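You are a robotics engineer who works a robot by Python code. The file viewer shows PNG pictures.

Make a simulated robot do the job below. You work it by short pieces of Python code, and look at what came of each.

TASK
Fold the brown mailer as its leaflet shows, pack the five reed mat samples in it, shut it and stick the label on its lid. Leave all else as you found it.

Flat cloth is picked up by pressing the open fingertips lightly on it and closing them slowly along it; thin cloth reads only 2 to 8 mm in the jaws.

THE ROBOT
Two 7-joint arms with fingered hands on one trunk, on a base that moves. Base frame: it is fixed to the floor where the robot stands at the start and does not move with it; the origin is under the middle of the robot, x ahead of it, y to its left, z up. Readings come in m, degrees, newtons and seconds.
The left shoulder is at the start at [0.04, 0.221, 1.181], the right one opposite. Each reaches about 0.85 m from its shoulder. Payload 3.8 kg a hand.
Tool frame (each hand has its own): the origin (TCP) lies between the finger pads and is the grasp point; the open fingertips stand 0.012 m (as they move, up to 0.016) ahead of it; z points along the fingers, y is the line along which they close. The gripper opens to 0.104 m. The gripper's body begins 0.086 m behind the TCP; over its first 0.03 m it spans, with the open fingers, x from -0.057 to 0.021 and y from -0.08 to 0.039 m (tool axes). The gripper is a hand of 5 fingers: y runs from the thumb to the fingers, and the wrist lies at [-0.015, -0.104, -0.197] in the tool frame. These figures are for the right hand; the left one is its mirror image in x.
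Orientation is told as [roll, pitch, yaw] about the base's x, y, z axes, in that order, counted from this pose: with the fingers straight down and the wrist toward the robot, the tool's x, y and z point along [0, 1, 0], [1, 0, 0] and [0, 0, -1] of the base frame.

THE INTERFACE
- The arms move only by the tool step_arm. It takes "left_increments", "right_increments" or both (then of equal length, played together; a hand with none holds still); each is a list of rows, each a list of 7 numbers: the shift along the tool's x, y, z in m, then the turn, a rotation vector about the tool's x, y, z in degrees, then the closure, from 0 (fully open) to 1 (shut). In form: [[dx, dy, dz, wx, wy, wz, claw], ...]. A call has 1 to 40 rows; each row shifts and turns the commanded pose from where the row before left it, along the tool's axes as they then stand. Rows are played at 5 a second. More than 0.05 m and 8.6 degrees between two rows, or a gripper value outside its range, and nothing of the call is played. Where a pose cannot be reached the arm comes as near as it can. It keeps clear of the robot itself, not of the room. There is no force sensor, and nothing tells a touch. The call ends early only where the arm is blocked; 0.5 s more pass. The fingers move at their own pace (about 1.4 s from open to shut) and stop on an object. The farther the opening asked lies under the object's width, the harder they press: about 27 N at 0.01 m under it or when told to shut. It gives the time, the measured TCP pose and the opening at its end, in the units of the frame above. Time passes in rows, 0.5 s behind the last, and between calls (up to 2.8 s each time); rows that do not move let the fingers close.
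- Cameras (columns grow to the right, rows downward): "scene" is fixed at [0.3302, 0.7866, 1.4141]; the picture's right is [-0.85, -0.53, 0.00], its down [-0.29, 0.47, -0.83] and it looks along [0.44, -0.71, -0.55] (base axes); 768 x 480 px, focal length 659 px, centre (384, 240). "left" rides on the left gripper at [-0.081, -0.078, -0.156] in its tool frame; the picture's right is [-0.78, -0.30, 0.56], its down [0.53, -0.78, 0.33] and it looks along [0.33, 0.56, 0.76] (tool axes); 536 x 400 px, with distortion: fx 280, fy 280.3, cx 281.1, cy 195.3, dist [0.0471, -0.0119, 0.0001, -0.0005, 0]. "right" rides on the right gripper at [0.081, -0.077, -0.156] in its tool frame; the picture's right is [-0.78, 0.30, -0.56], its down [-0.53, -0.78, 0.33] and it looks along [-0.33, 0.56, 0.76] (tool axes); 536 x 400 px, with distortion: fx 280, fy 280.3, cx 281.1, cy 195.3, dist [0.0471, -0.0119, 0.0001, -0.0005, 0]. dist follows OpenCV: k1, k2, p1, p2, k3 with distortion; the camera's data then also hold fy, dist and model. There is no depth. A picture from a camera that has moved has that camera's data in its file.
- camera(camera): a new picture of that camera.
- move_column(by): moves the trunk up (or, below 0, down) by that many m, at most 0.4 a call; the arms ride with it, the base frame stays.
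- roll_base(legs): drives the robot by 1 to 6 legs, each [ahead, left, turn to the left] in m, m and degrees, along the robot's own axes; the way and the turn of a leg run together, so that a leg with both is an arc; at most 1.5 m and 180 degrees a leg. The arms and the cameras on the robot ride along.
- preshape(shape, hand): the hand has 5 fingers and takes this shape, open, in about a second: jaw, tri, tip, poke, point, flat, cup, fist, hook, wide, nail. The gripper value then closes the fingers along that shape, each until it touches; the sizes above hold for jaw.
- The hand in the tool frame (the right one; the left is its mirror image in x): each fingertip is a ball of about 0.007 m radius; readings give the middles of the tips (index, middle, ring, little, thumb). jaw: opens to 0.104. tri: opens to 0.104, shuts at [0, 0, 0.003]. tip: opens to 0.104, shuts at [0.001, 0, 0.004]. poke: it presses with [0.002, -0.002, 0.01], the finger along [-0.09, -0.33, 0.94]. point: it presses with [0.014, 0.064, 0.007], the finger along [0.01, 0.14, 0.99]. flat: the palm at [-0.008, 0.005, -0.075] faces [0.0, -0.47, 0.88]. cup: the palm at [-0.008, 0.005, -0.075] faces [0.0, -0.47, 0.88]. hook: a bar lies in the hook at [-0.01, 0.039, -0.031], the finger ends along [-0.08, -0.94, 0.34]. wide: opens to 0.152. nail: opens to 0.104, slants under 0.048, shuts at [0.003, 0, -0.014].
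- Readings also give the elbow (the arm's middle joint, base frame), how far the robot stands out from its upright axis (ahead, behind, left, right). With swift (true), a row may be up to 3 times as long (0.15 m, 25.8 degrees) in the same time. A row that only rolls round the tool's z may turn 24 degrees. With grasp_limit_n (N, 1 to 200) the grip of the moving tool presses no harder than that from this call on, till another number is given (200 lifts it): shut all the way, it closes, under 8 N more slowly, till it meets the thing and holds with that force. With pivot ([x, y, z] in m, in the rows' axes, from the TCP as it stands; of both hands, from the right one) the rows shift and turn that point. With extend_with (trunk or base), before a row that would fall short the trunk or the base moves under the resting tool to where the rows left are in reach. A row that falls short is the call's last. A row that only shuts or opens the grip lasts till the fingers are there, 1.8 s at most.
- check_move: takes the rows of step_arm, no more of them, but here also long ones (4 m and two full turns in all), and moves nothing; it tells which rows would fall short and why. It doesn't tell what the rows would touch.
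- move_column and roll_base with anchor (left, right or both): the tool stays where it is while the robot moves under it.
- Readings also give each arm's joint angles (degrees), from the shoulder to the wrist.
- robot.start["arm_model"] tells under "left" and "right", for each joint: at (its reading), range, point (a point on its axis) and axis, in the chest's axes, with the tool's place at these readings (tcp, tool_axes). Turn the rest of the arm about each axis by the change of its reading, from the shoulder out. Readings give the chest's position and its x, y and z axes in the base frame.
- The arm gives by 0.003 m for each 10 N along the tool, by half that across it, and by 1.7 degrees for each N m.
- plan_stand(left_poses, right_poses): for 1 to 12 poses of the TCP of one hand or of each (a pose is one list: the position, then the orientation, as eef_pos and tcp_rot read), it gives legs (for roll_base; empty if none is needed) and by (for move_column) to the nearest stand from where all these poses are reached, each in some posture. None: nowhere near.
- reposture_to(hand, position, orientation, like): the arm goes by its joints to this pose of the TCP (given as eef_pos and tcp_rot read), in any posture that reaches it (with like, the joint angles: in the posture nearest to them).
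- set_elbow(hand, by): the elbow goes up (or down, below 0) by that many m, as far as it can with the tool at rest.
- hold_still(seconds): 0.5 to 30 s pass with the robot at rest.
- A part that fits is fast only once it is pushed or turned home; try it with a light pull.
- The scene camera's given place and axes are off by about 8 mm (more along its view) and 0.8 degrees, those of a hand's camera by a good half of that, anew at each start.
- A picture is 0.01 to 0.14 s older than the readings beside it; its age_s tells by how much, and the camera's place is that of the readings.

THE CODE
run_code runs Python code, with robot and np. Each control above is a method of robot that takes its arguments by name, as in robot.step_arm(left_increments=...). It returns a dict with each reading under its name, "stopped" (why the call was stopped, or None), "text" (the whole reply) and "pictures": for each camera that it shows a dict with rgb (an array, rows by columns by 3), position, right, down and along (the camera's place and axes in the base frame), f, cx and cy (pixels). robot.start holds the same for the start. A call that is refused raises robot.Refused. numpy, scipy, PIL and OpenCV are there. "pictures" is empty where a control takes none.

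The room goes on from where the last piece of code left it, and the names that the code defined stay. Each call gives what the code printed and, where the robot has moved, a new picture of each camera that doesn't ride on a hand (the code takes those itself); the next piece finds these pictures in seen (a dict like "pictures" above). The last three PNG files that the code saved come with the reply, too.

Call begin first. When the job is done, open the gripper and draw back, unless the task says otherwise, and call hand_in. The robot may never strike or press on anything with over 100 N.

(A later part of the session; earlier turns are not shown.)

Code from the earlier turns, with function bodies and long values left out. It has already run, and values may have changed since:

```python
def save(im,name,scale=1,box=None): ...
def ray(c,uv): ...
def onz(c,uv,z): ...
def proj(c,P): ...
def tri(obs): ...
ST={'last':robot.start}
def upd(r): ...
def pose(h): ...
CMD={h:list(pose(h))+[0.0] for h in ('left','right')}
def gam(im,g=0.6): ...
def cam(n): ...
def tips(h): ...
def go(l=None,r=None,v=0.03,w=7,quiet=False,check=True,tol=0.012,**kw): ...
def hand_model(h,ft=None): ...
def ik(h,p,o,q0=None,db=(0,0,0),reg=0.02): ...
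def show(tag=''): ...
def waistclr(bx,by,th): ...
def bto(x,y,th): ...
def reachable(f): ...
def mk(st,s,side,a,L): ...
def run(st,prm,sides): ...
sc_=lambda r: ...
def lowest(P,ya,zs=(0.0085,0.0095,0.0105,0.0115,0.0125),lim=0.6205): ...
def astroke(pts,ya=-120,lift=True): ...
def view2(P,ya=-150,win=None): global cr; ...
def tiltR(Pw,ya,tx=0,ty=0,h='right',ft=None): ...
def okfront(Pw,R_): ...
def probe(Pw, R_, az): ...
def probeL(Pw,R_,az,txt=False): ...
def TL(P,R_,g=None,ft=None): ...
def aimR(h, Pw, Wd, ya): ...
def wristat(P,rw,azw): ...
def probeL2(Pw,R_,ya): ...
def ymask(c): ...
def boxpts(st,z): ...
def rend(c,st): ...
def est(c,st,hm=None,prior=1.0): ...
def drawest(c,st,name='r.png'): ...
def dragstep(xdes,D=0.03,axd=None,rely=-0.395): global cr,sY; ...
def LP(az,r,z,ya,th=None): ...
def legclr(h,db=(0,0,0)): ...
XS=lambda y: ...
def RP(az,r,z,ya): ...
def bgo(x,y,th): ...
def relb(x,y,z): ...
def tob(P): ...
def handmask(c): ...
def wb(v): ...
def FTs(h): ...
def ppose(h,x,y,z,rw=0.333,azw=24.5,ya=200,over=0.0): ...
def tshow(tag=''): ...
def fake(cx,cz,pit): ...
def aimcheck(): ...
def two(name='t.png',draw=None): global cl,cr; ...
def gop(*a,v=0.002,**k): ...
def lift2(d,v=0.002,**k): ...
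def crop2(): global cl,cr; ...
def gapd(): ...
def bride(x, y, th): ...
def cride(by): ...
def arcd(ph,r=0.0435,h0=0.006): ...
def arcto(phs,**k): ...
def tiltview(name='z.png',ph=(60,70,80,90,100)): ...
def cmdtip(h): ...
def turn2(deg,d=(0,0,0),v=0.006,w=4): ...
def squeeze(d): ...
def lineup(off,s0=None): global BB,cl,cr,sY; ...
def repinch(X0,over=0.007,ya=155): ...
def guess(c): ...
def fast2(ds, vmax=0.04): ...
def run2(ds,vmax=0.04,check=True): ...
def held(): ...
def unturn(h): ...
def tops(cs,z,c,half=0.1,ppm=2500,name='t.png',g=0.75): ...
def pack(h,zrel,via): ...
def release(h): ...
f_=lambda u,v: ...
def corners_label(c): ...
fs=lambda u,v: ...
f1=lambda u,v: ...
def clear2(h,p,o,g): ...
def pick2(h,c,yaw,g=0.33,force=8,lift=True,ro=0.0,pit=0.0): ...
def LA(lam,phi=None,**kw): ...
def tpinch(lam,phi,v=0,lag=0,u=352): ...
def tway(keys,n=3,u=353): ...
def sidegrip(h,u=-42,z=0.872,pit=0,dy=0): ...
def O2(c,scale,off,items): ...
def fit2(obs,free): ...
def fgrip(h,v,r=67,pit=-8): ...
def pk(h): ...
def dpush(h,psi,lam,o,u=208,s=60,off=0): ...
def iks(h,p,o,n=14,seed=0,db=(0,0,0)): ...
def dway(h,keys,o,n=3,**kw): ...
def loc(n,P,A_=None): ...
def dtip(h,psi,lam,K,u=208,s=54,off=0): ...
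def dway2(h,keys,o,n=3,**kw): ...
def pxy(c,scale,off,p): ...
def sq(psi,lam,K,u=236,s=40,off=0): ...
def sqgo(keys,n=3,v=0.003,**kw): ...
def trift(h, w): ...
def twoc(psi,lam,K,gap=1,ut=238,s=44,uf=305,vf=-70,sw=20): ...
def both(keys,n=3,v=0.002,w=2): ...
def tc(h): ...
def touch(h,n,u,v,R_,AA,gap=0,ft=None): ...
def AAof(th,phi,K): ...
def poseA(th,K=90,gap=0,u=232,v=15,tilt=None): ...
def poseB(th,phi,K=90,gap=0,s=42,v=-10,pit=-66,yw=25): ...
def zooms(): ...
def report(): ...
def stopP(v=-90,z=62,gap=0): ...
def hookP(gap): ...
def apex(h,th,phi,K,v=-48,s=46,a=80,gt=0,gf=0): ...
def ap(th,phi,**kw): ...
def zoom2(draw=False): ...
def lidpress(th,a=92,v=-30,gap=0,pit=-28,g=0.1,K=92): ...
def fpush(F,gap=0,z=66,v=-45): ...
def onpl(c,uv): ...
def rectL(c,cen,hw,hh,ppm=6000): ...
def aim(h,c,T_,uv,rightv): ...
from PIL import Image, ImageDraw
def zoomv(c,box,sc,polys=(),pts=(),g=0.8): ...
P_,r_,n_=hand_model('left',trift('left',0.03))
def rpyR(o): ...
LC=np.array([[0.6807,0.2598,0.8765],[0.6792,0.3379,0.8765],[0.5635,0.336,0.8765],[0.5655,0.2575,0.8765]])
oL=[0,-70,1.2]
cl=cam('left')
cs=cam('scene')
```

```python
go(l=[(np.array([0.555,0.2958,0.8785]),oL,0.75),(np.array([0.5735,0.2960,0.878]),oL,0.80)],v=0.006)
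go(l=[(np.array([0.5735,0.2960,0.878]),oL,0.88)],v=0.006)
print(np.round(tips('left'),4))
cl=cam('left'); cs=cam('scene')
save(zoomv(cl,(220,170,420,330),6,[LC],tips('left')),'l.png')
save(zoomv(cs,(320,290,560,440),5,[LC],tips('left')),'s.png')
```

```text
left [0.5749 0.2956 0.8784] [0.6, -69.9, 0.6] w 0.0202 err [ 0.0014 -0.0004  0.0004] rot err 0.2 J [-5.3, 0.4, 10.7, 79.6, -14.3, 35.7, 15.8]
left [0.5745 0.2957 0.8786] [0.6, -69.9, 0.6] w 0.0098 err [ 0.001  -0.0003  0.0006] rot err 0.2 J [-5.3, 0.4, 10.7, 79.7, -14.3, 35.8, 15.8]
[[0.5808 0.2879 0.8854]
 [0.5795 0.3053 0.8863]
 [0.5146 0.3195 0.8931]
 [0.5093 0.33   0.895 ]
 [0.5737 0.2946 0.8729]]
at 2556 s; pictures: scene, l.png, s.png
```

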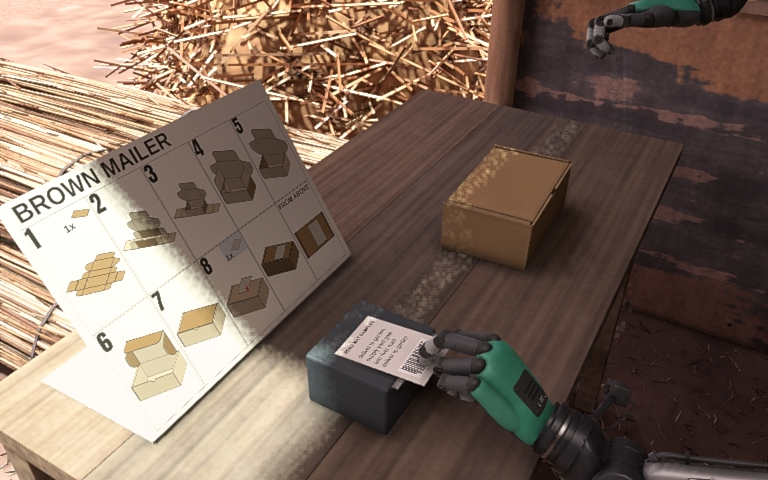

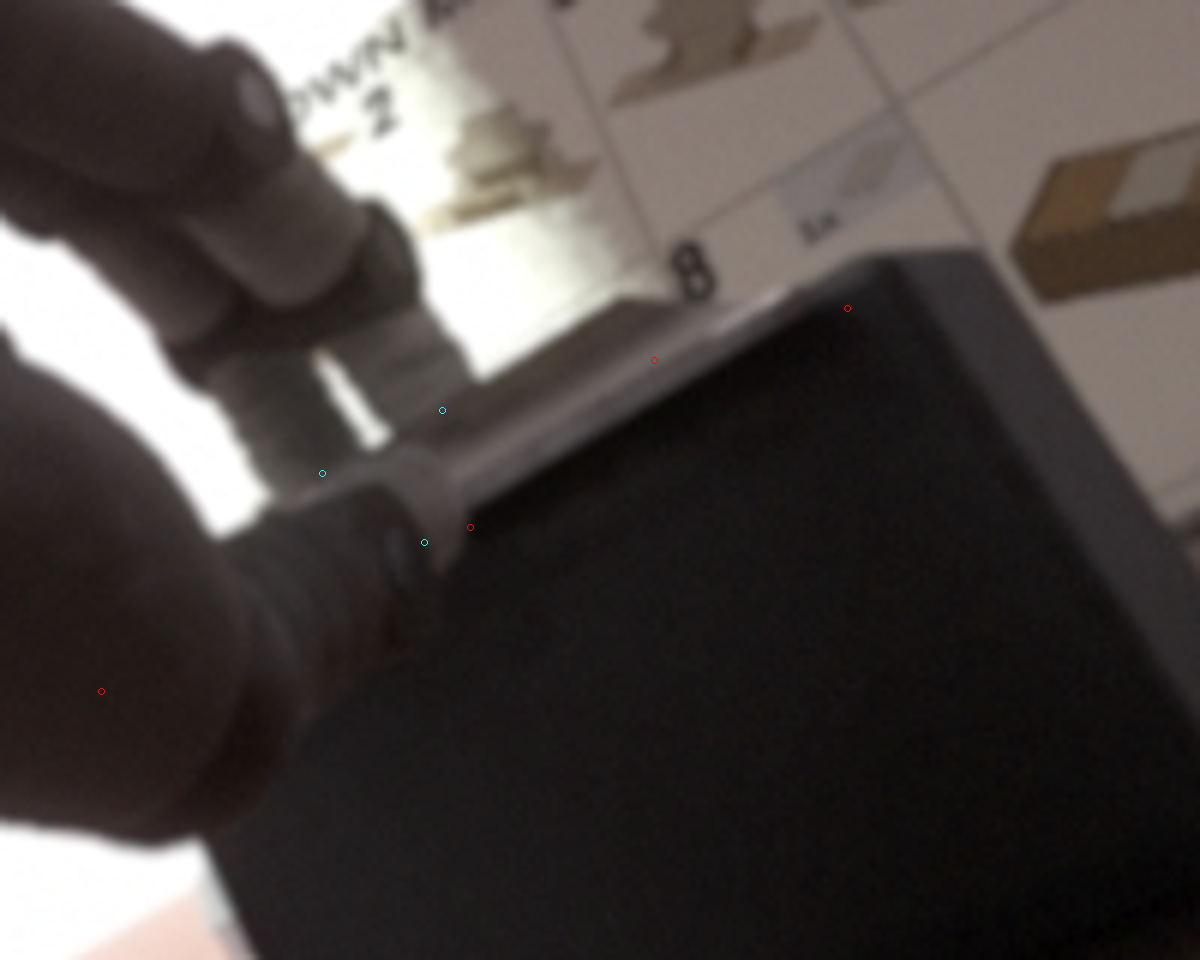

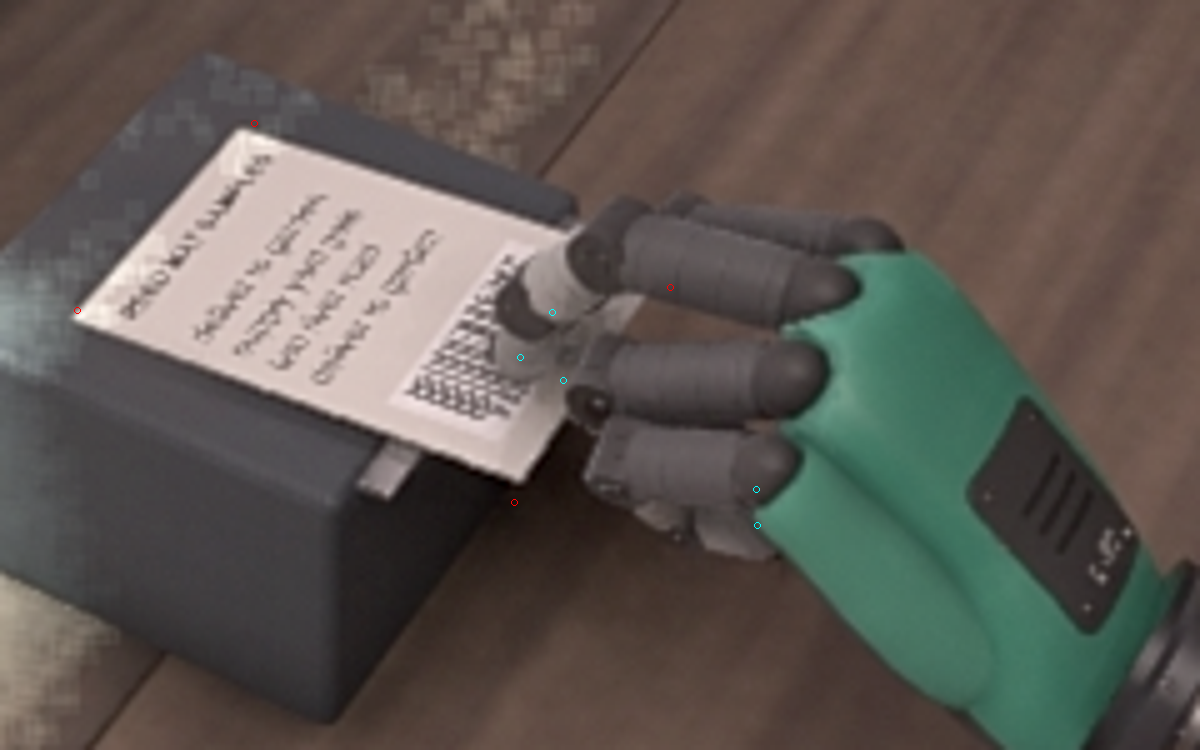

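```python
cs=cam('scene')
save(zoomv(cs,(325,300,465,400),9,[],[],g=0.9),'s.png')
save(zoomv(cl,(250,195,390,275),9,[],[],g=0.6),'l.png')
print(ST['last']['text'][:1500])
```

```text
time_s: 2556.0
left_eef_pos: [0.5745, 0.2957, 0.8786]
left_tcp_rot: [0.6, -69.9, 0.6]
left_grip_width: 0.0098
left_shape: tri
left_fingertips: [[-0.0079, 0.0085, 0.0034], [0.0095, 0.009, 0.0022], [0.0251, -0.0069, -0.0607], [0.0357, -0.0069, -0.0661], [-0.0011, -0.0056, 0.0012]]
left_joint angles: [-5.3, 0.4, 10.7, 79.7, -14.3, 35.8, 15.8]
left_elbow: [0.0497, 0.2489, 0.9751]
right_eef_pos: [0.5459, -0.2235, 1.0695]
right_tcp_rot: [30.2, -20.3, 9.8]
right_grip_width: 0.0396
right_shape: hook
right_fingertips: [[0.0077, 0.0333, -0.0162], [-0.0098, 0.036, -0.0095], [-0.0282, 0.0311, -0.0158], [-0.0462, 0.0209, -0.0302], [0.0497, 0.0477, -0.0416]]
right_joint angles: [7.5, 60.1, -3.8, 112.5, 83.0, -41.6, 9.9]
right_elbow: [0.1036, -0.4518, 1.1253]
left joints allow a turn about the tool's z of: [270.0, -10.0]
trunk travel left (down, up): [-0.341, 0.115]
robot x, y, heading: [0.0413, 0.0203, -0.1]
stands out: [0.575, 0.359, 0.347, 0.55]
chest position: [0.0222, 0.0195, 1.27]
chest axes: [[0.9993, -0.0029, -0.0364], [0.0029, 1.0, 0.0001], [0.0364, -0.0002, 0.9993]]
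at 2556 s; pictures: s.png, l.png
```

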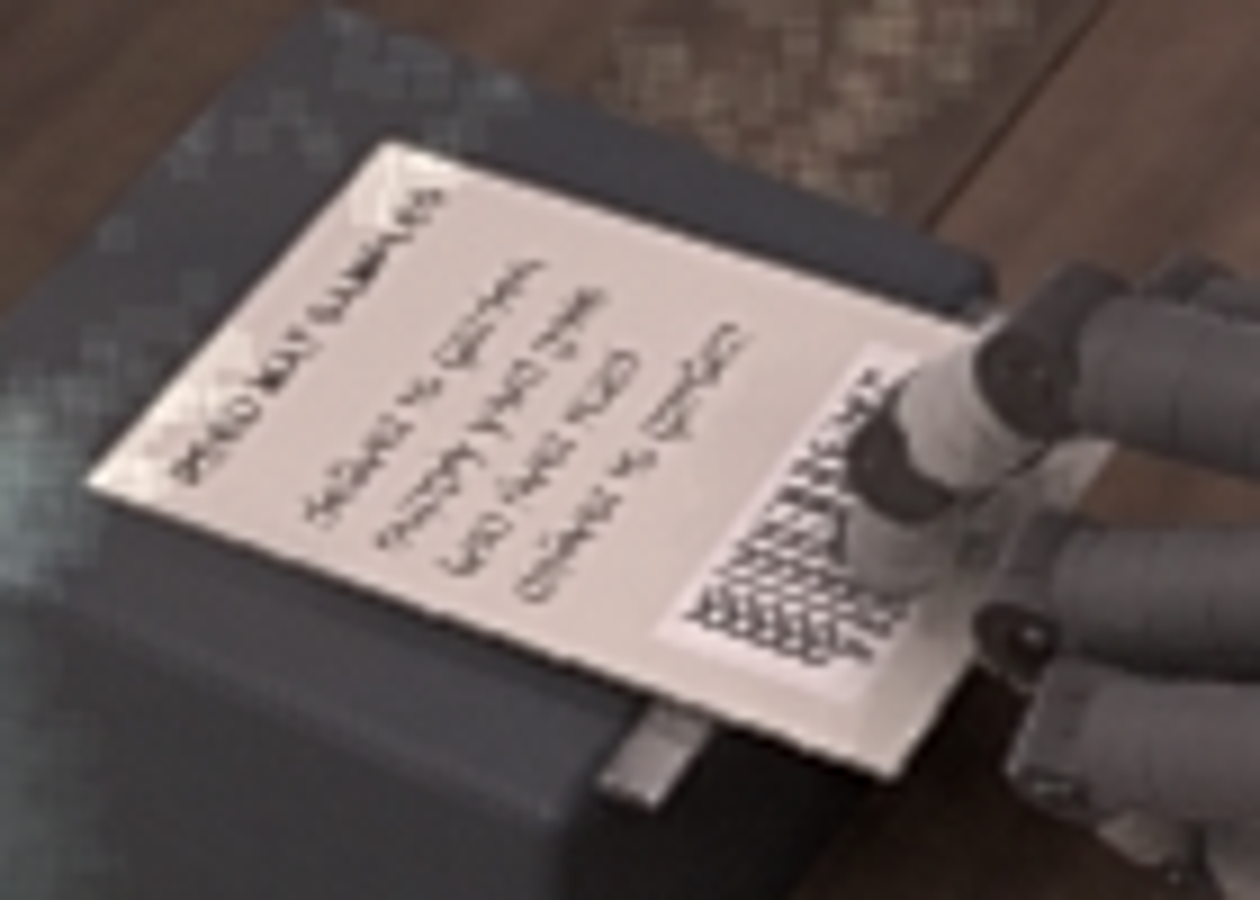

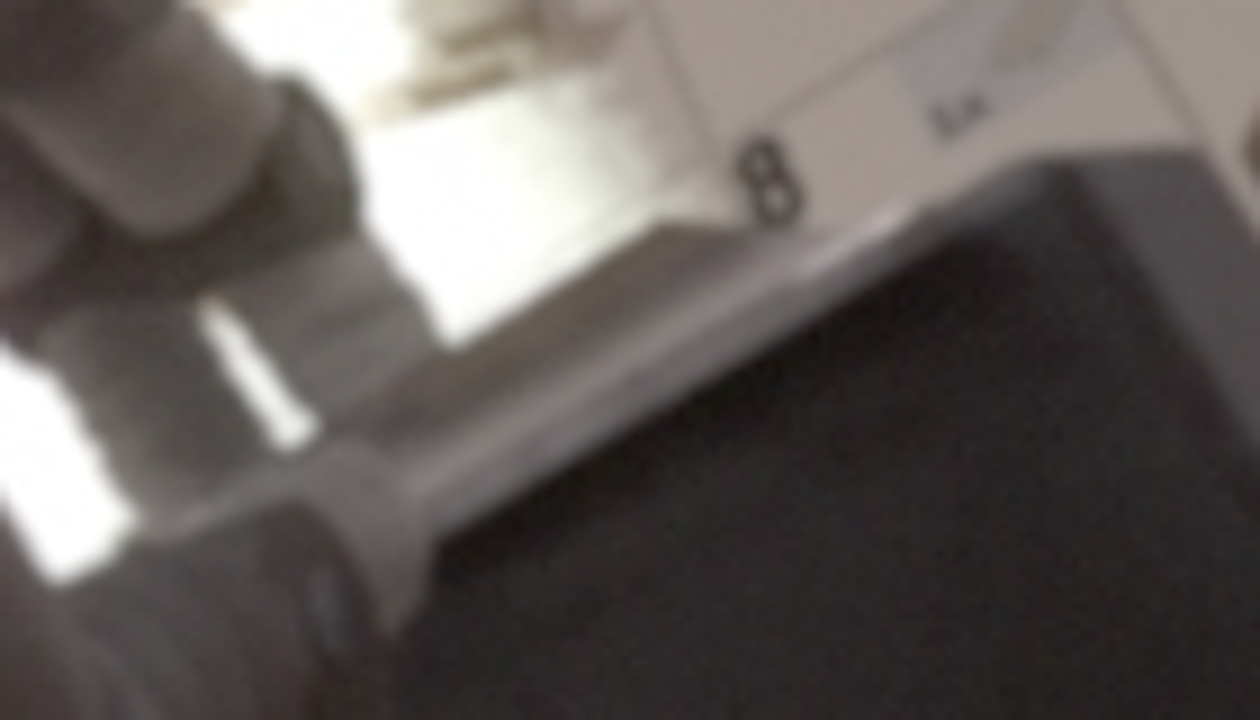

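```python
go(l=[(np.array([0.5735,0.2960,0.878]),oL,1.0)],v=0.006)
print(ST['last']['left_fingertips'])
go(l=[(np.array([0.563,0.2960,0.890]),oL,1.0)],v=0.003)
print(ST['last']['left_fingertips'])
cl=cam('left'); cs=cam('scene')
save(zoomv(cl,(220,170,420,330),6,[LC],tips('left'),g=0.7),'l.png')
save(zoomv(cs,(300,280,540,440),5,[LC],tips('left')),'s.png')
```

```text
left [0.5735 0.2961 0.8797] [0.8, -70.1, 0.7] w 0.006 err [0.     0.0001 0.0017] rot err 0.4 J [-5.3, 0.3, 10.7, 79.6, -14.3, 36.0, 15.8]
[[-0.0048, 0.0071, 0.0038], [0.0121, 0.0077, 0.0025], [0.0252, -0.0067, -0.0624], [0.0351, -0.0054, -0.0668], [0.0006, -0.004, 0.0013]]
left [0.5641 0.2968 0.8901] [0.9, -70.0, 0.4] w 0.0052 err [0.0011 0.0008 0.0001] rot err 0.3 J [-8.2, 0.4, 10.5, 84.5, -14.3, 33.8, 16.5]
[[-0.0048, 0.0071, 0.0038], [0.0137, 0.0049, 0.0011], [0.025, -0.0052, -0.065], [0.0374, -0.0051, -0.0699], [0.0006, -0.004, 0.0013]]
at 2559 s; pictures: scene, l.png, s.png
```

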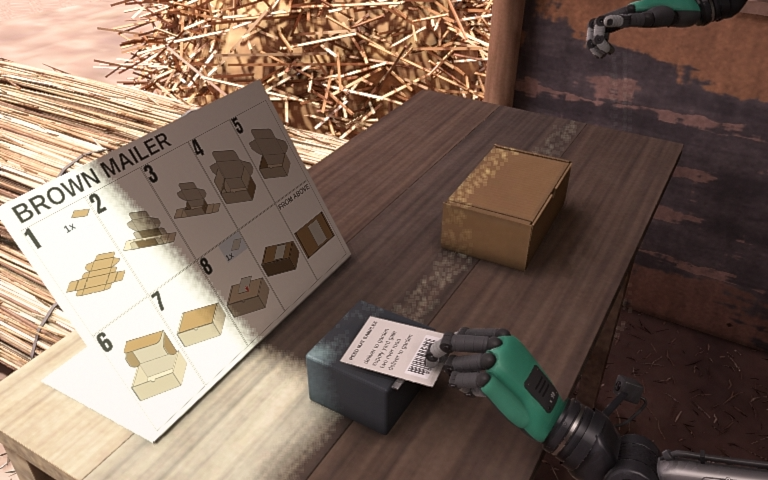

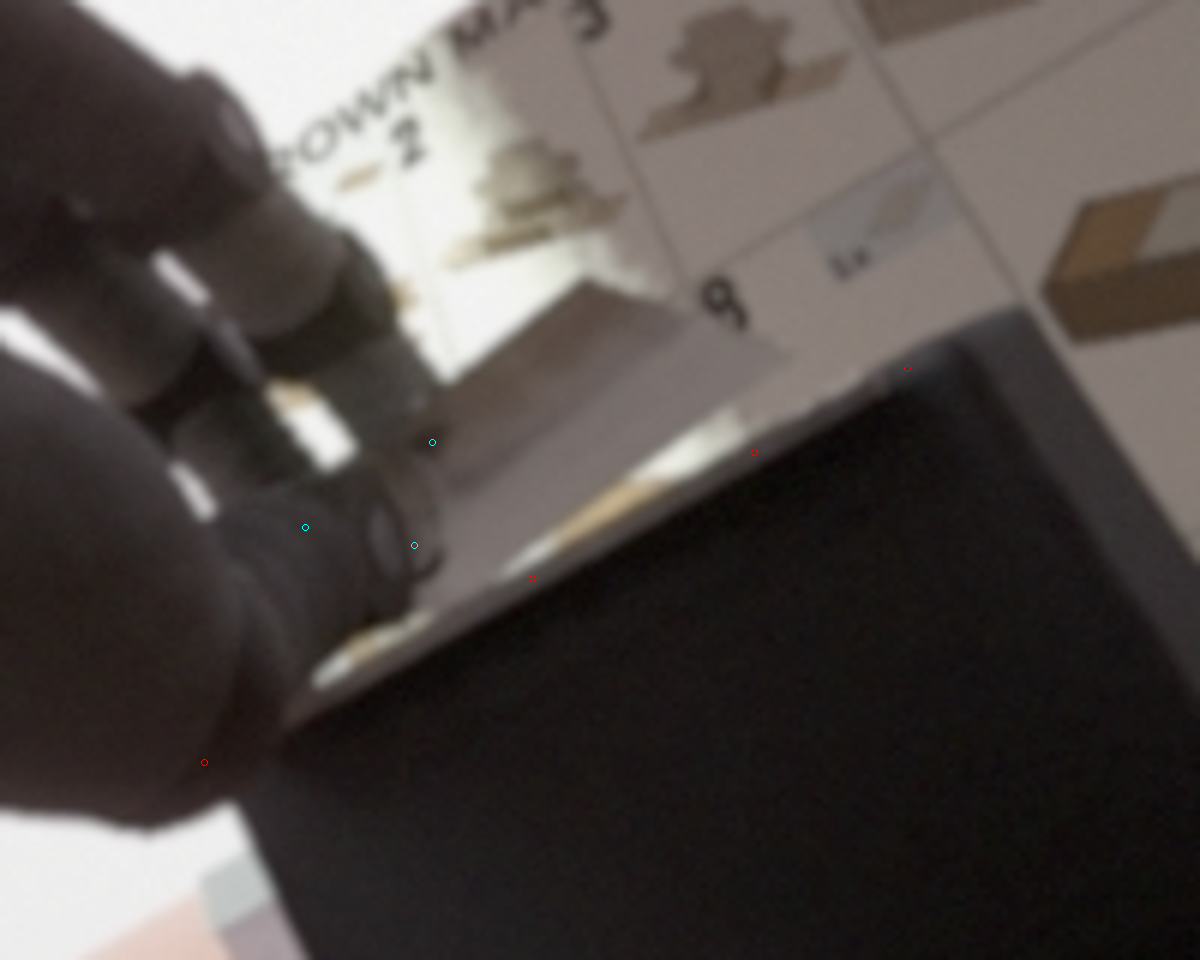

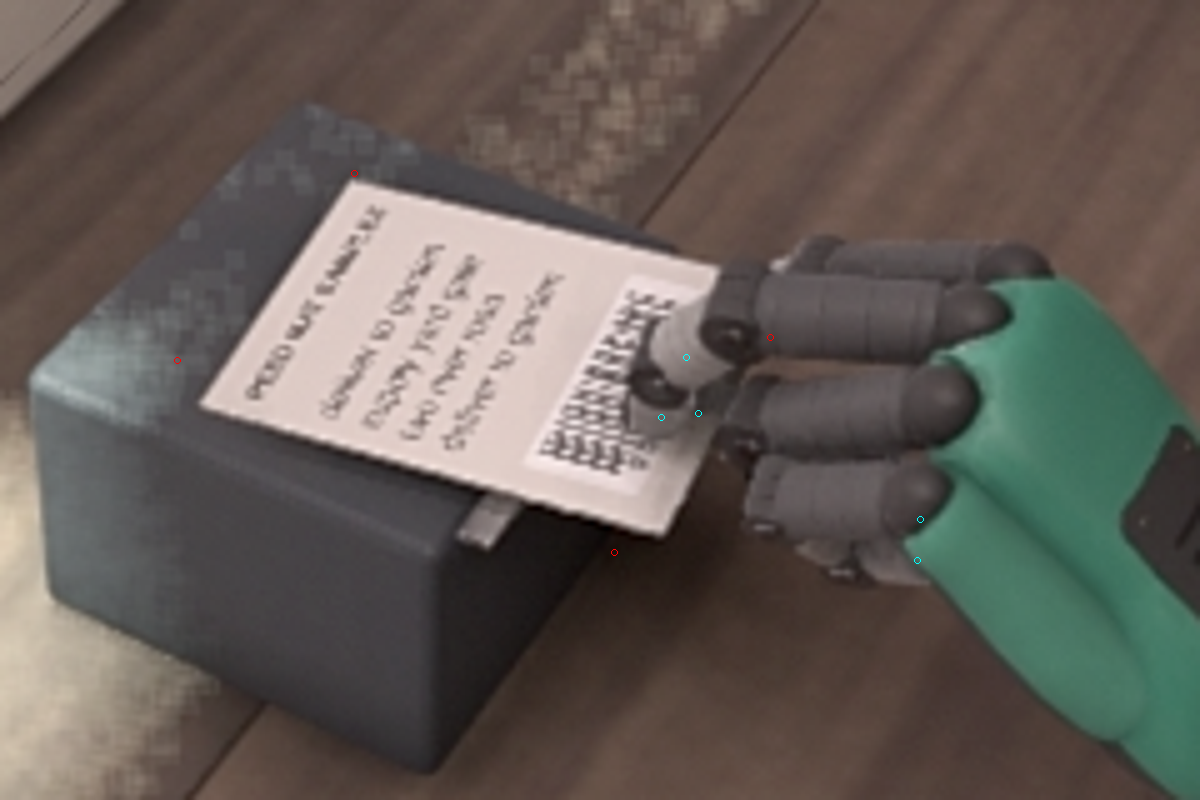

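```python
go(l=[(np.array([0.555,0.2960,0.935]),oL,1.0)],v=0.005)
print(ST['last']['left_fingertips'])
cl=cam('left'); cs=cam('scene')
save(zoomv(cl,(220,170,420,330),6,[],tips('left'),g=0.7),'l.png')
save(zoomv(cs,(300,260,540,420),5,[],tips('left')),'s.png')
```

```text
left [0.5543 0.2952 0.9356] [0.5, -69.8, 0.5] w 0.0051 err [-0.0007 -0.0008  0.0006] rot err 0.4 J [-12.6, 1.3, 9.5, 96.4, -14.2, 25.9, 18.4]
[[-0.0048, 0.0071, 0.0038], [0.0119, 0.0062, 0.0023], [0.025, -0.0052, -0.065], [0.0374, -0.0051, -0.0699], [0.0026, -0.0029, -0.0006]]
at 2561 s; pictures: scene, l.png, s.png
```

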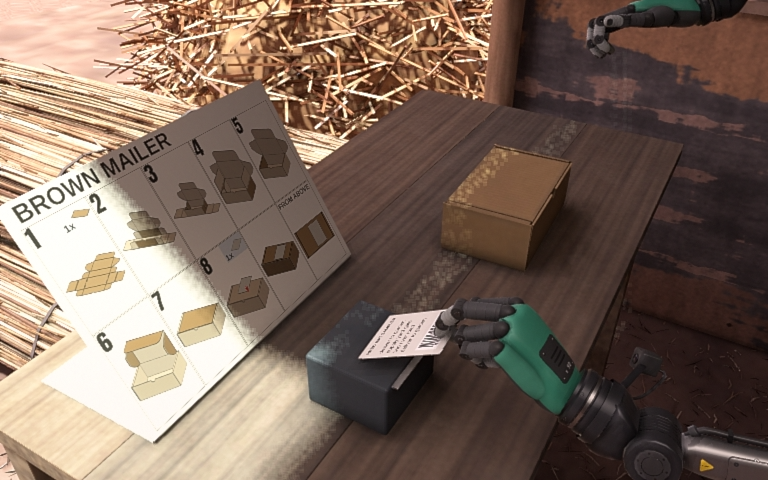

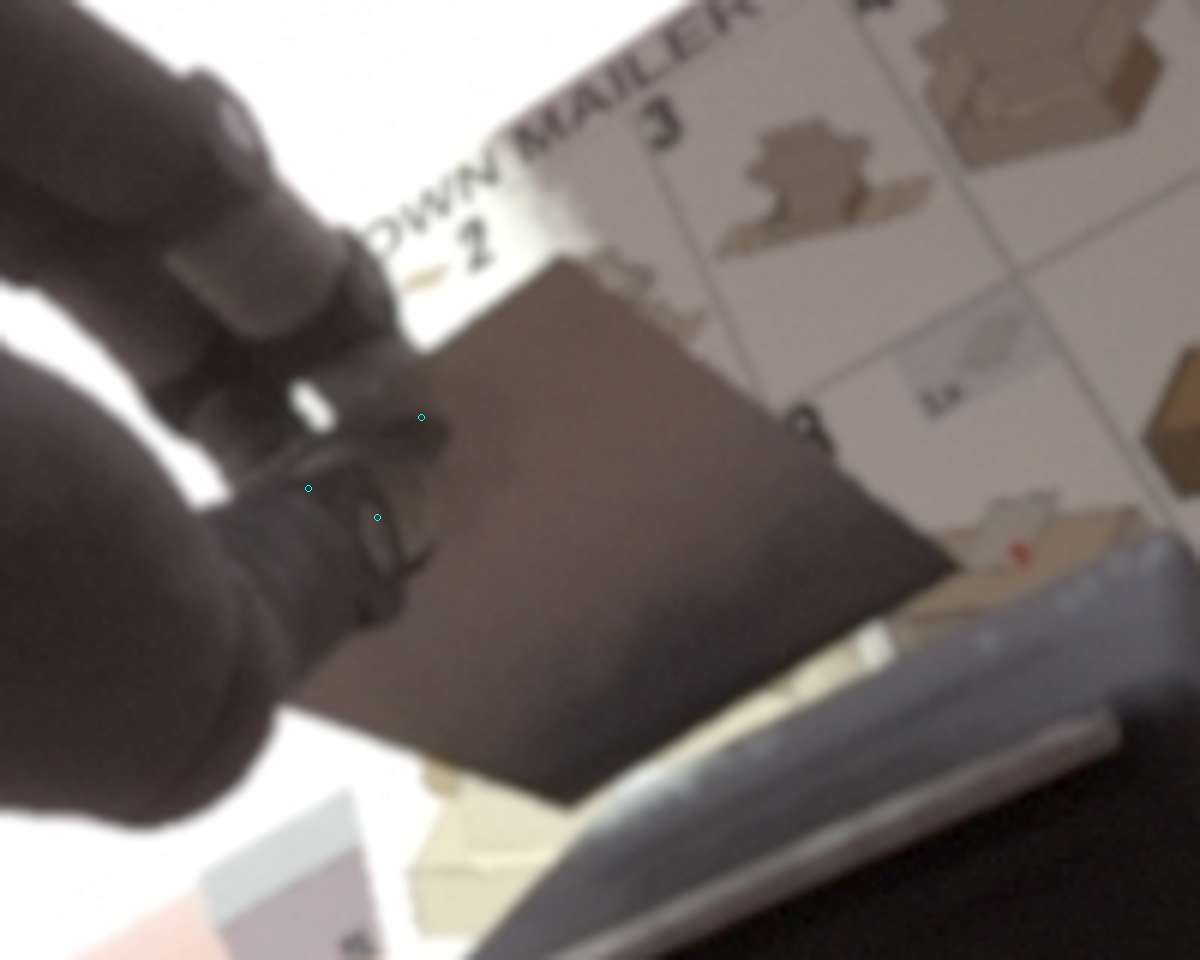

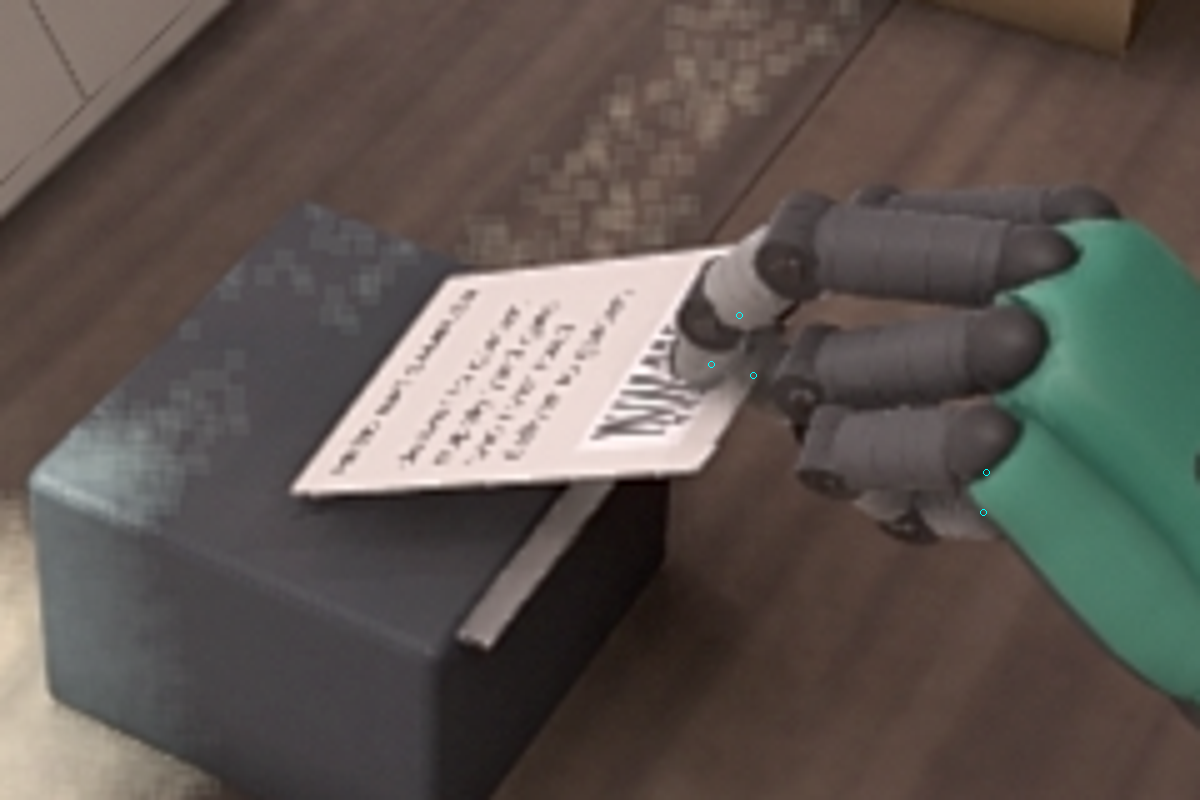

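```python
from scipy.optimize import least_squares
from scipy.spatial.transform import Rotation as Ro
LLn,LWd=0.1153,0.0783
LK={'FR':(LLn/2,-LWd/2,0),'FL':(LLn/2,LWd/2,0),'NL':(-LLn/2,LWd/2,0),'NR':(-LLn/2,-LWd/2,0)}
def labpts(x,keys=('FR','FL','NL','NR')):
    R_=Ro.from_euler('xyz',x[3:],degrees=True).as_matrix()
    return np.array([x[:3]+R_@np.array(LK[k]) for k in keys])
def OZ(c,box,sc,d): return [(c,k,np.array([v[0]/sc+box[0]-.5,v[1]/sc+box[1]-.5])) for k,v in d.items()]
def labfit(obs,x0):
    def f(x): return np.concatenate([np.array(proj(c,labpts(x,[k])[0]))[:2]-uv for c,k,uv in obs])
    s=least_squares(f,np.array(x0,float),x_scale=[.001]*3+[1]*3)
    print('fit',np.round(s.x[:3],4),np.round(s.x[3:],1),'res',np.round(s.fun,1))
    return s.x
obs=OZ(cs,(300,260),5,{'FR':(447,276),'FL':(291,491),'NL':(703,470)})+OZ(cl,(220,170),6,{'NR':(562,255),'FR':(962,568),'FL':(568,808)})
xl=labfit(obs,[0.6,0.3,0.91,0,30,0]); print(np.round(labpts(xl),4))
def lab_in_tool(x):
    p,R_=pose('left')[:2]
    RL=Ro.from_euler('xyz',x[3:],degrees=True).as_matrix()
    return R_.T@(x[:3]-p), R_.T@RL
print(pose('left'))
pt,Rt=lab_in_tool(xl); print(np.round(pt,4),np.round(Rt,3))
RL=Ro.from_euler('xyz',xl[3:],degrees=True).as_matrix()
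print(np.round((tips('left')-xl[:3])@RL,4))
```

```text
fit [0.5974 0.301  0.9158] [-4.3 29.2  1.2] res [ 1.1  1.  -0.4  1.1 -1.2  1.   0.8 -0.6  0.8 -1.3 -1.3 -0.4]
[[0.65   0.2631 0.8903]
 [0.6455 0.3411 0.8851]
 [0.5449 0.339  0.9414]
 [0.5494 0.261  0.9466]]
(array([0.5543, 0.2952, 0.9356]), array([[-0.0169,  0.3453,  0.9383],
       [ 0.9999,  0.003 ,  0.0169],
       [ 0.003 ,  0.9385, -0.3453]]))
[ 0.005  -0.0036  0.0474] [[ 0.001  0.997  0.08 ]
 [-0.157 -0.079  0.984]
 [ 0.988 -0.014  0.156]]
[[-0.0447 -0.0101  0.003 ]
 [-0.0461  0.0067  0.0032]
 [-0.1107  0.0216 -0.0175]
 [-0.1156  0.034  -0.0172]
 [-0.0475 -0.0018 -0.007 ]]
at 2561 s; pictures: none, as the robot has not moved
```

```python
go(l=[(np.array([0.555,0.2960,0.965]),[0,-78,1.2],1.0)],v=0.006,w=2)
upd(robot.hold_still(seconds=2))
print(ST['last']['left_fingertips'])
def lab_now():
    p,R_=pose('left')[:2]
    return np.concatenate([p+R_@pt,Ro.from_matrix(R_@Rt).as_euler('xyz',degrees=True)])
cl=cam('left'); cs=cam('scene')
xp=lab_now(); print(np.round(xp,4))
save(zoomv(cl,(220,170,420,330),6,[labpts(xp)],[],g=0.7),'l.png')
save(zoomv(cs,(320,240,520,380),6,[labpts(xp)],[]),'s.png')
```

```text
left [0.5555 0.2956 0.9667] [-0.7, -77.9, 1.9] w 0.0 err [ 0.0005 -0.0004  0.0017] rot err 0.2 J [-11.0, -0.1, 10.8, 95.3, -13.1, 33.7, 17.1]
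[[-0.0044, -0.0071, -0.0012], [0.0061, 0.0088, 0.0056], [0.025, -0.0052, -0.065], [0.0374, -0.0051, -0.0699], [0.0124, 0.0081, -0.0051]]
[ 0.6012  0.3015  0.9528 -4.7071 21.1239  1.2445]
at 2565 s; pictures: scene, l.png, s.png
```

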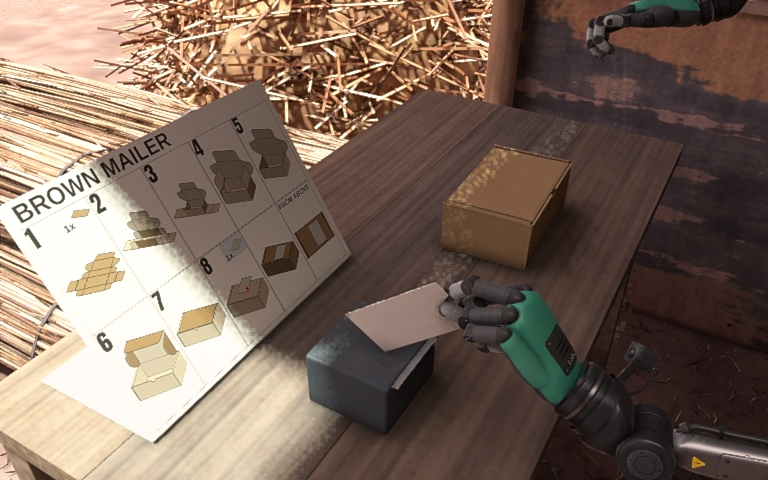

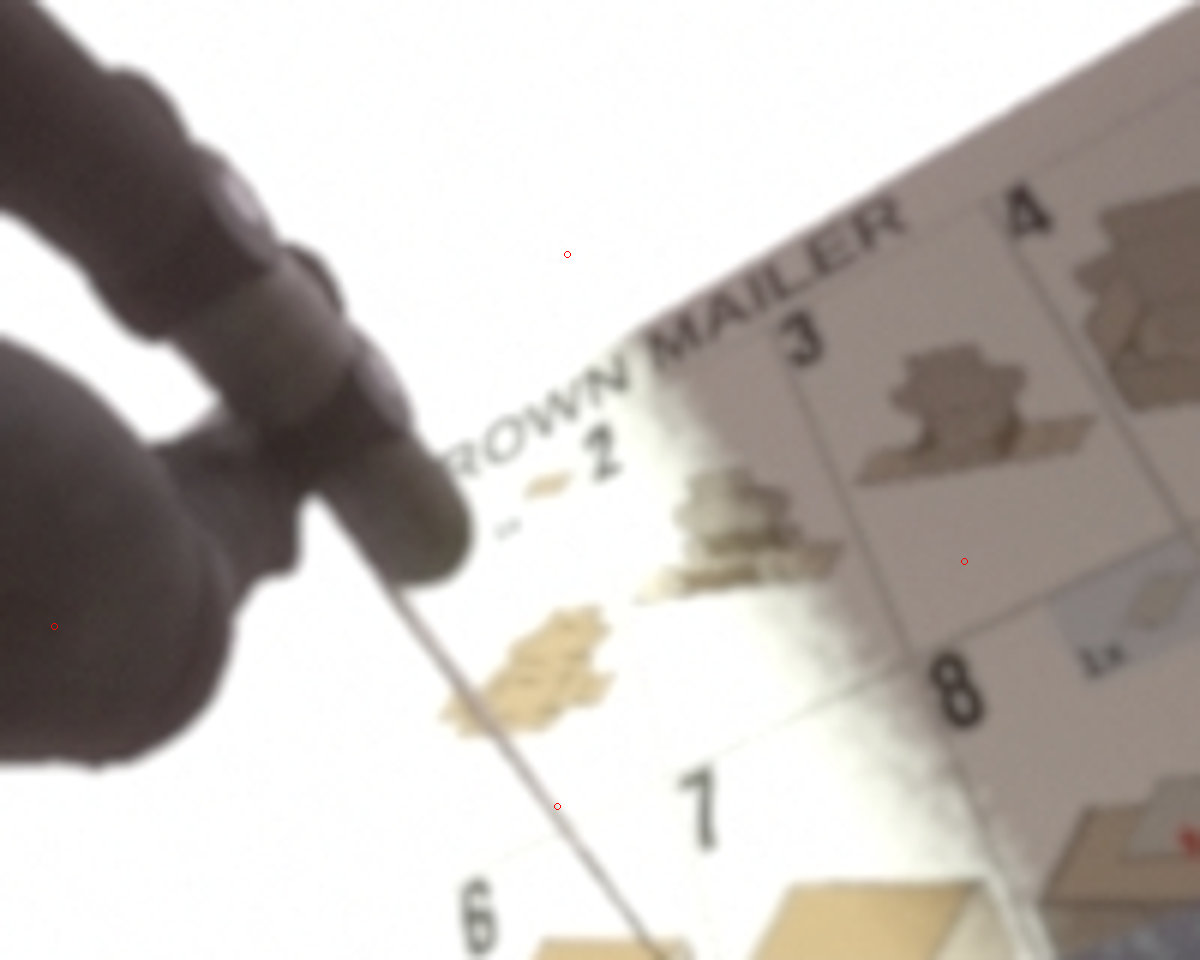

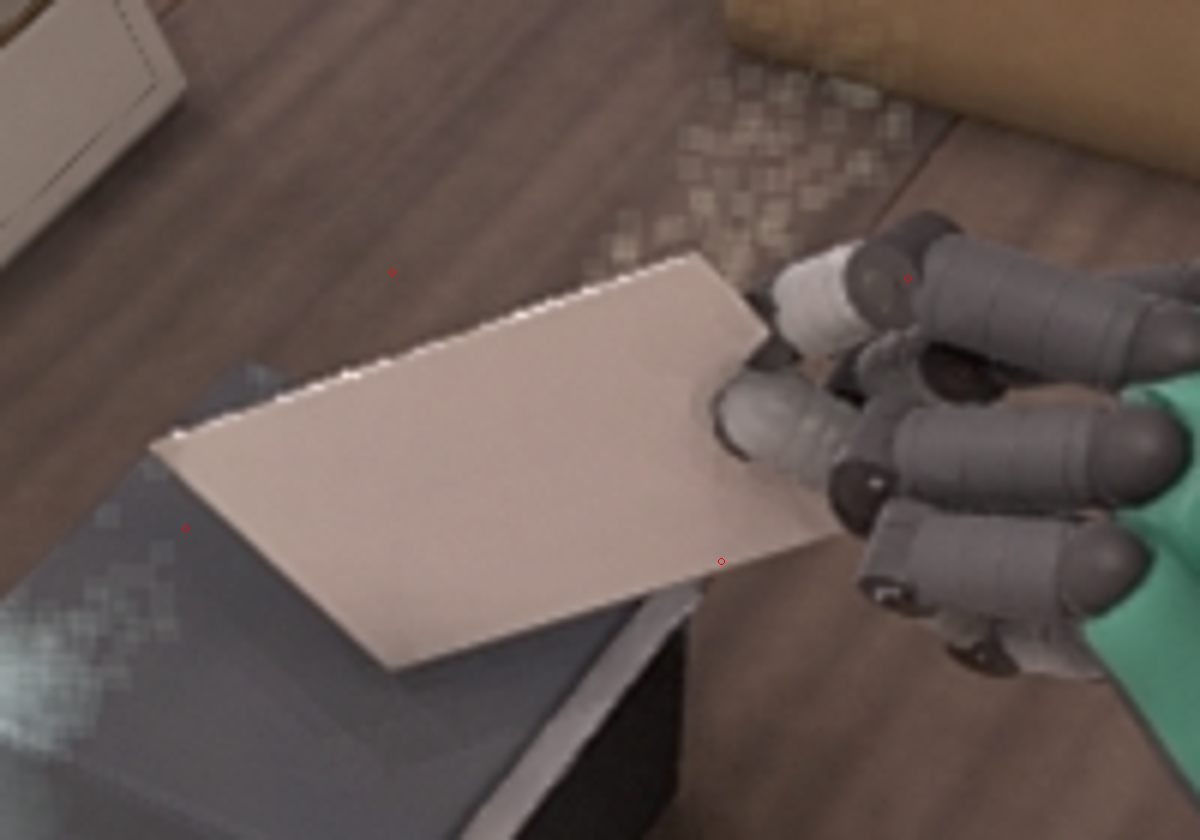

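```python
save(zoomv(cl,(180,140,480,400),4,[],tips('left'),g=0.8),'l.png')
save(zoomv(cs,(335,260,495,370),8,[],tips('left')),'s.png')
print(np.round(tips('left'),4))
```

```text
[[0.5531 0.291  0.9596]
 [0.5629 0.3018 0.9737]
 [0.4905 0.3191 0.9748]
 [0.4855 0.3314 0.9759]
 [0.5521 0.3079 0.9753]]
at 2565 s; pictures: l.png, s.png
```

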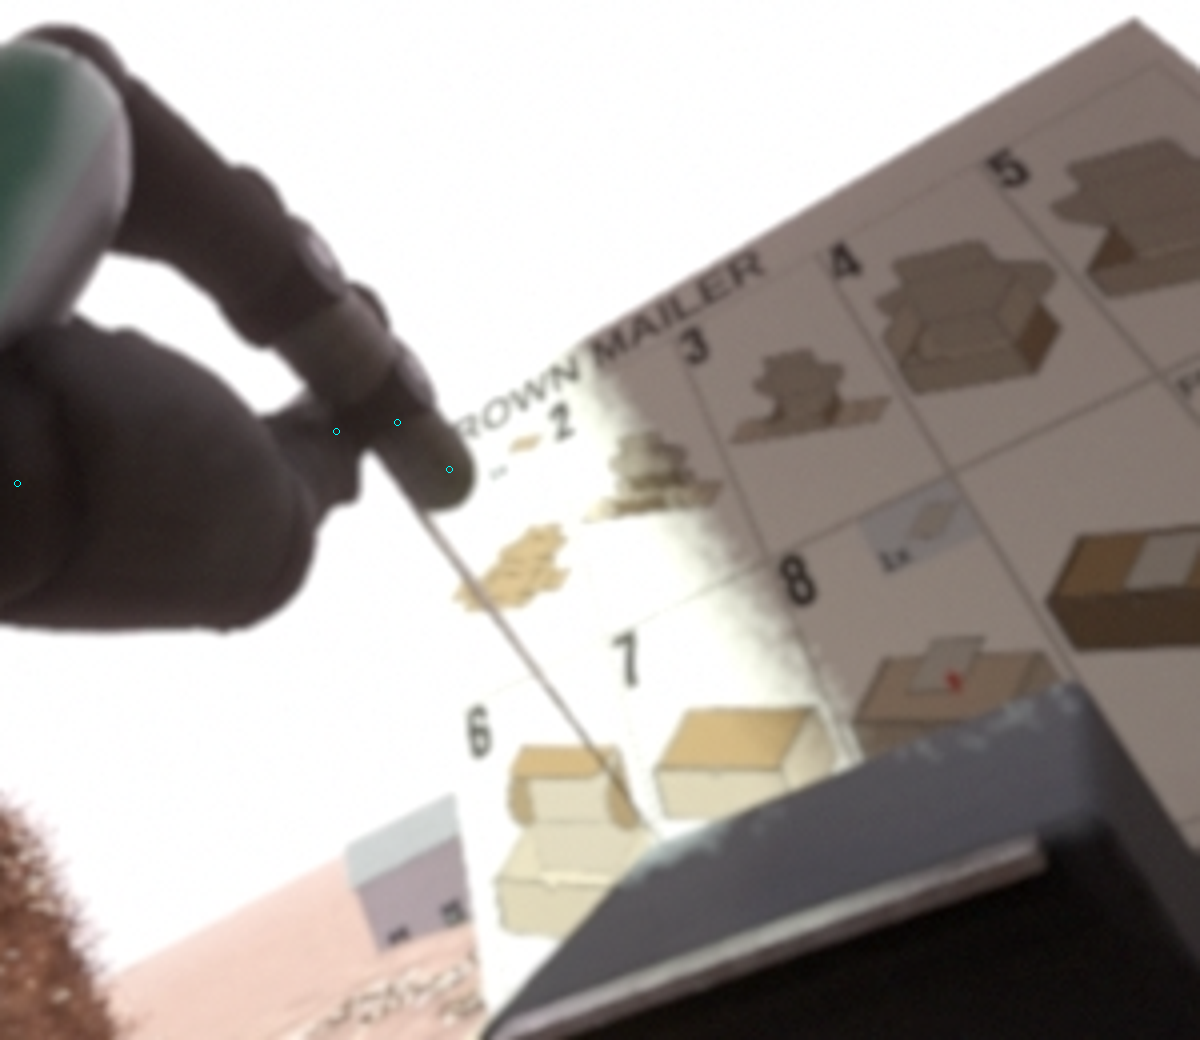

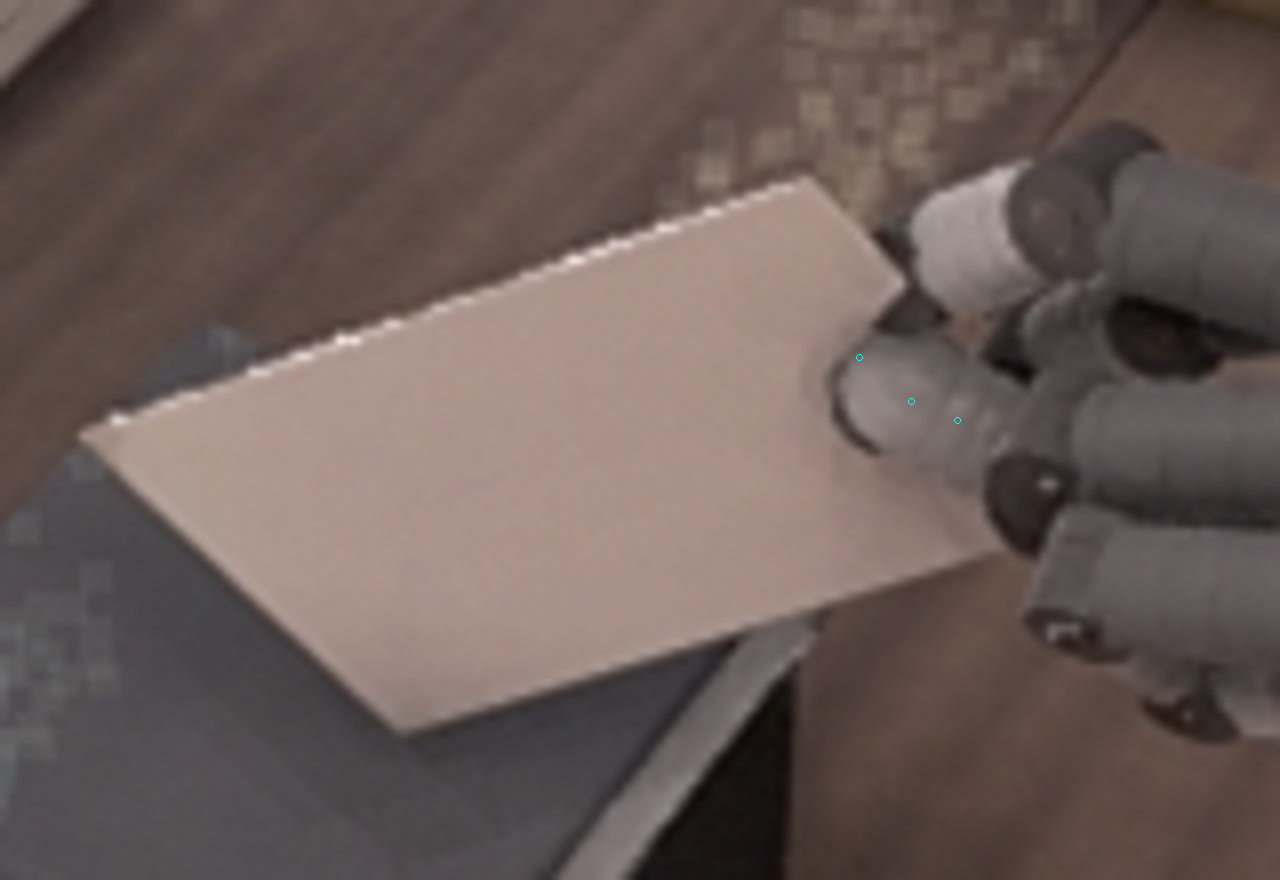

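```python
obs=OZ(cs,(335,260),8,{'FL':(80,436),'NL':(808,177),'FR':(403,737)})+OZ(cl,(180,140),4,{'FR':(665,843)})
lin=[ray(cl,(x/4+180-.5,y/4+140-.5)) for x,y in [(370,452),(500,624),(600,755)]]
print(lin[0])
def labfit2(obs,lin,x0):
    def f(x):
        e=[np.array(proj(c,labpts(x,[k])[0]))[:2]-uv for c,k,uv in obs]
        n=Ro.from_euler('xyz',x[3:],degrees=True).as_matrix()[:,2]
        # edge-on: corners lie in plane through camera
        m=np.cross(lin[0][1] if isinstance(lin[0],tuple) else lin[0],lin[-1][1] if isinstance(lin[0],tuple) else lin[-1]); m/=np.linalg.norm(m)
        o=np.array(cl['position'])
        e.append(((labpts(x)-o)@m)*700)
        return np.concatenate(e)
    s=least_squares(f,np.array(x0,float),x_scale=[.001]*3+[1]*3)
    print('fit',np.round(s.x[:3],4),np.round(s.x[3:],1),'res',np.round(s.fun,1))
    return s.x
xl=labfit2(obs,lin,[0.6,0.32,0.95,100,20,25]); print(np.round(labpts(xl),4))
RL=Ro.from_euler('xyz',xl[3:],degrees=True).as_matrix()
print(np.round(RL,3))
print(np.round((tips('left')-xl[:3])@RL,4))
pt,Rt=lab_in_tool(xl); print(np.round(pt,4),np.round(Rt,3))
```

```text
[0.8471 0.4862 0.2147]
fit [0.5931 0.3179 0.9505] [74.6 32.6 17.7] res [-0.5  0.8  0.   1.1  0.6  0.  -0.5 -0.6  0.2 -1.  -1.2 -0. ]
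[[0.6231 0.3166 0.8876]
 [0.6556 0.3487 0.9512]
 [0.563  0.3192 1.0134]
 [0.5306 0.287  0.9497]]
[[ 0.803  0.414  0.429]
 [ 0.256  0.41  -0.875]
 [-0.539  0.812  0.223]]
[[-0.0439 -0.0202  0.0084]
 [-0.0409 -0.0003  0.0063]
 [-0.0951 -0.0222 -0.0397]
 [-0.0965 -0.0184 -0.0524]
 [-0.0488 -0.001  -0.0033]]
[ 0.0216 -0.0075  0.0403] [[ 0.241  0.4   -0.885]
 [-0.357  0.884  0.302]
 [ 0.903  0.243  0.355]]
at 2565 s; pictures: none, as the robot has not moved
```

```python
def hand_for(xL,pt_=None,Rt_=None):
    pt_=pt if pt_ is None else pt_; Rt_=Rt if Rt_ is None else Rt_
    RL=Ro.from_euler('xyz',xL[3:],degrees=True).as_matrix()
    Rh=RL@Rt_.T
    return np.array(xL[:3])-Rh@pt_, Rh
R00=np.array([[0,1,0],[1,0,0],[0,0,-1.]]).T
def torpy(R_): return Ro.from_matrix(R_@R00.T).as_euler('xyz',degrees=True)
ftn=np.array(ST['last']['left_fingertips'])
P_,r_,n_=hand_model('left',ftn)
qn=np.array(ST['last']['left_joint angles'])
for xt in ([0.605,0.31,0.965,60,28,10],[0.62,0.302,0.945,35,22,0],[0.622,0.30,0.928,35,20,0],[0.622,0.30,0.903,0,22,0]):
    p_,R_=hand_for(np.array(xt))
    q,m=ik('left',p_,R_,q0=qn)[:2]
    Wp=p_+P_@R_.T; mm=Wp[:,0]+r_>0.43
    i=np.argmin(np.where(mm,Wp[:,2]-r_,9))
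    print(np.round(p_,3),np.round(torpy(R_),1),np.round(q),round(m,3),'low',n_[i],np.round(Wp[i],3),round(Wp[i,2]-r_[i],3),'lab z',np.round(labpts(np.array(xt))[:,2],3))
```

```text
[0.565 0.291 0.98 ] [-67.7 -77.6  67.4] [ -5.  25. -16.  89.  47.  51. -15.] 0.016 low wrist [0.402 0.293 0.917] 0.88 lab z [0.908 0.968 1.022 0.962]
[0.579 0.288 0.961] [-96.3 -56.4  95. ] [  2.  14. -17.  75.  48.  62.   2.] 0.032 low wrist [0.387 0.244 0.853] 0.81 lab z [0.903 0.944 0.987 0.946]
[0.58  0.286 0.942] [-99.9 -56.2  98. ] [  6.  15. -21.  67.  49.  69.   5.] 0.002 low wrist [0.393 0.242 0.828] 0.785 lab z [0.887 0.929 0.969 0.927]
[0.584 0.288 0.926] [-89.5 -24.4 103.8] [  9.   7. -25.  72.  81.  75.  -1.] 0.003 low wrist [0.413 0.154 0.871] 0.828 lab z [0.881 0.881 0.925 0.925]
at 2565 s; pictures: none, as the robot has not moved
```

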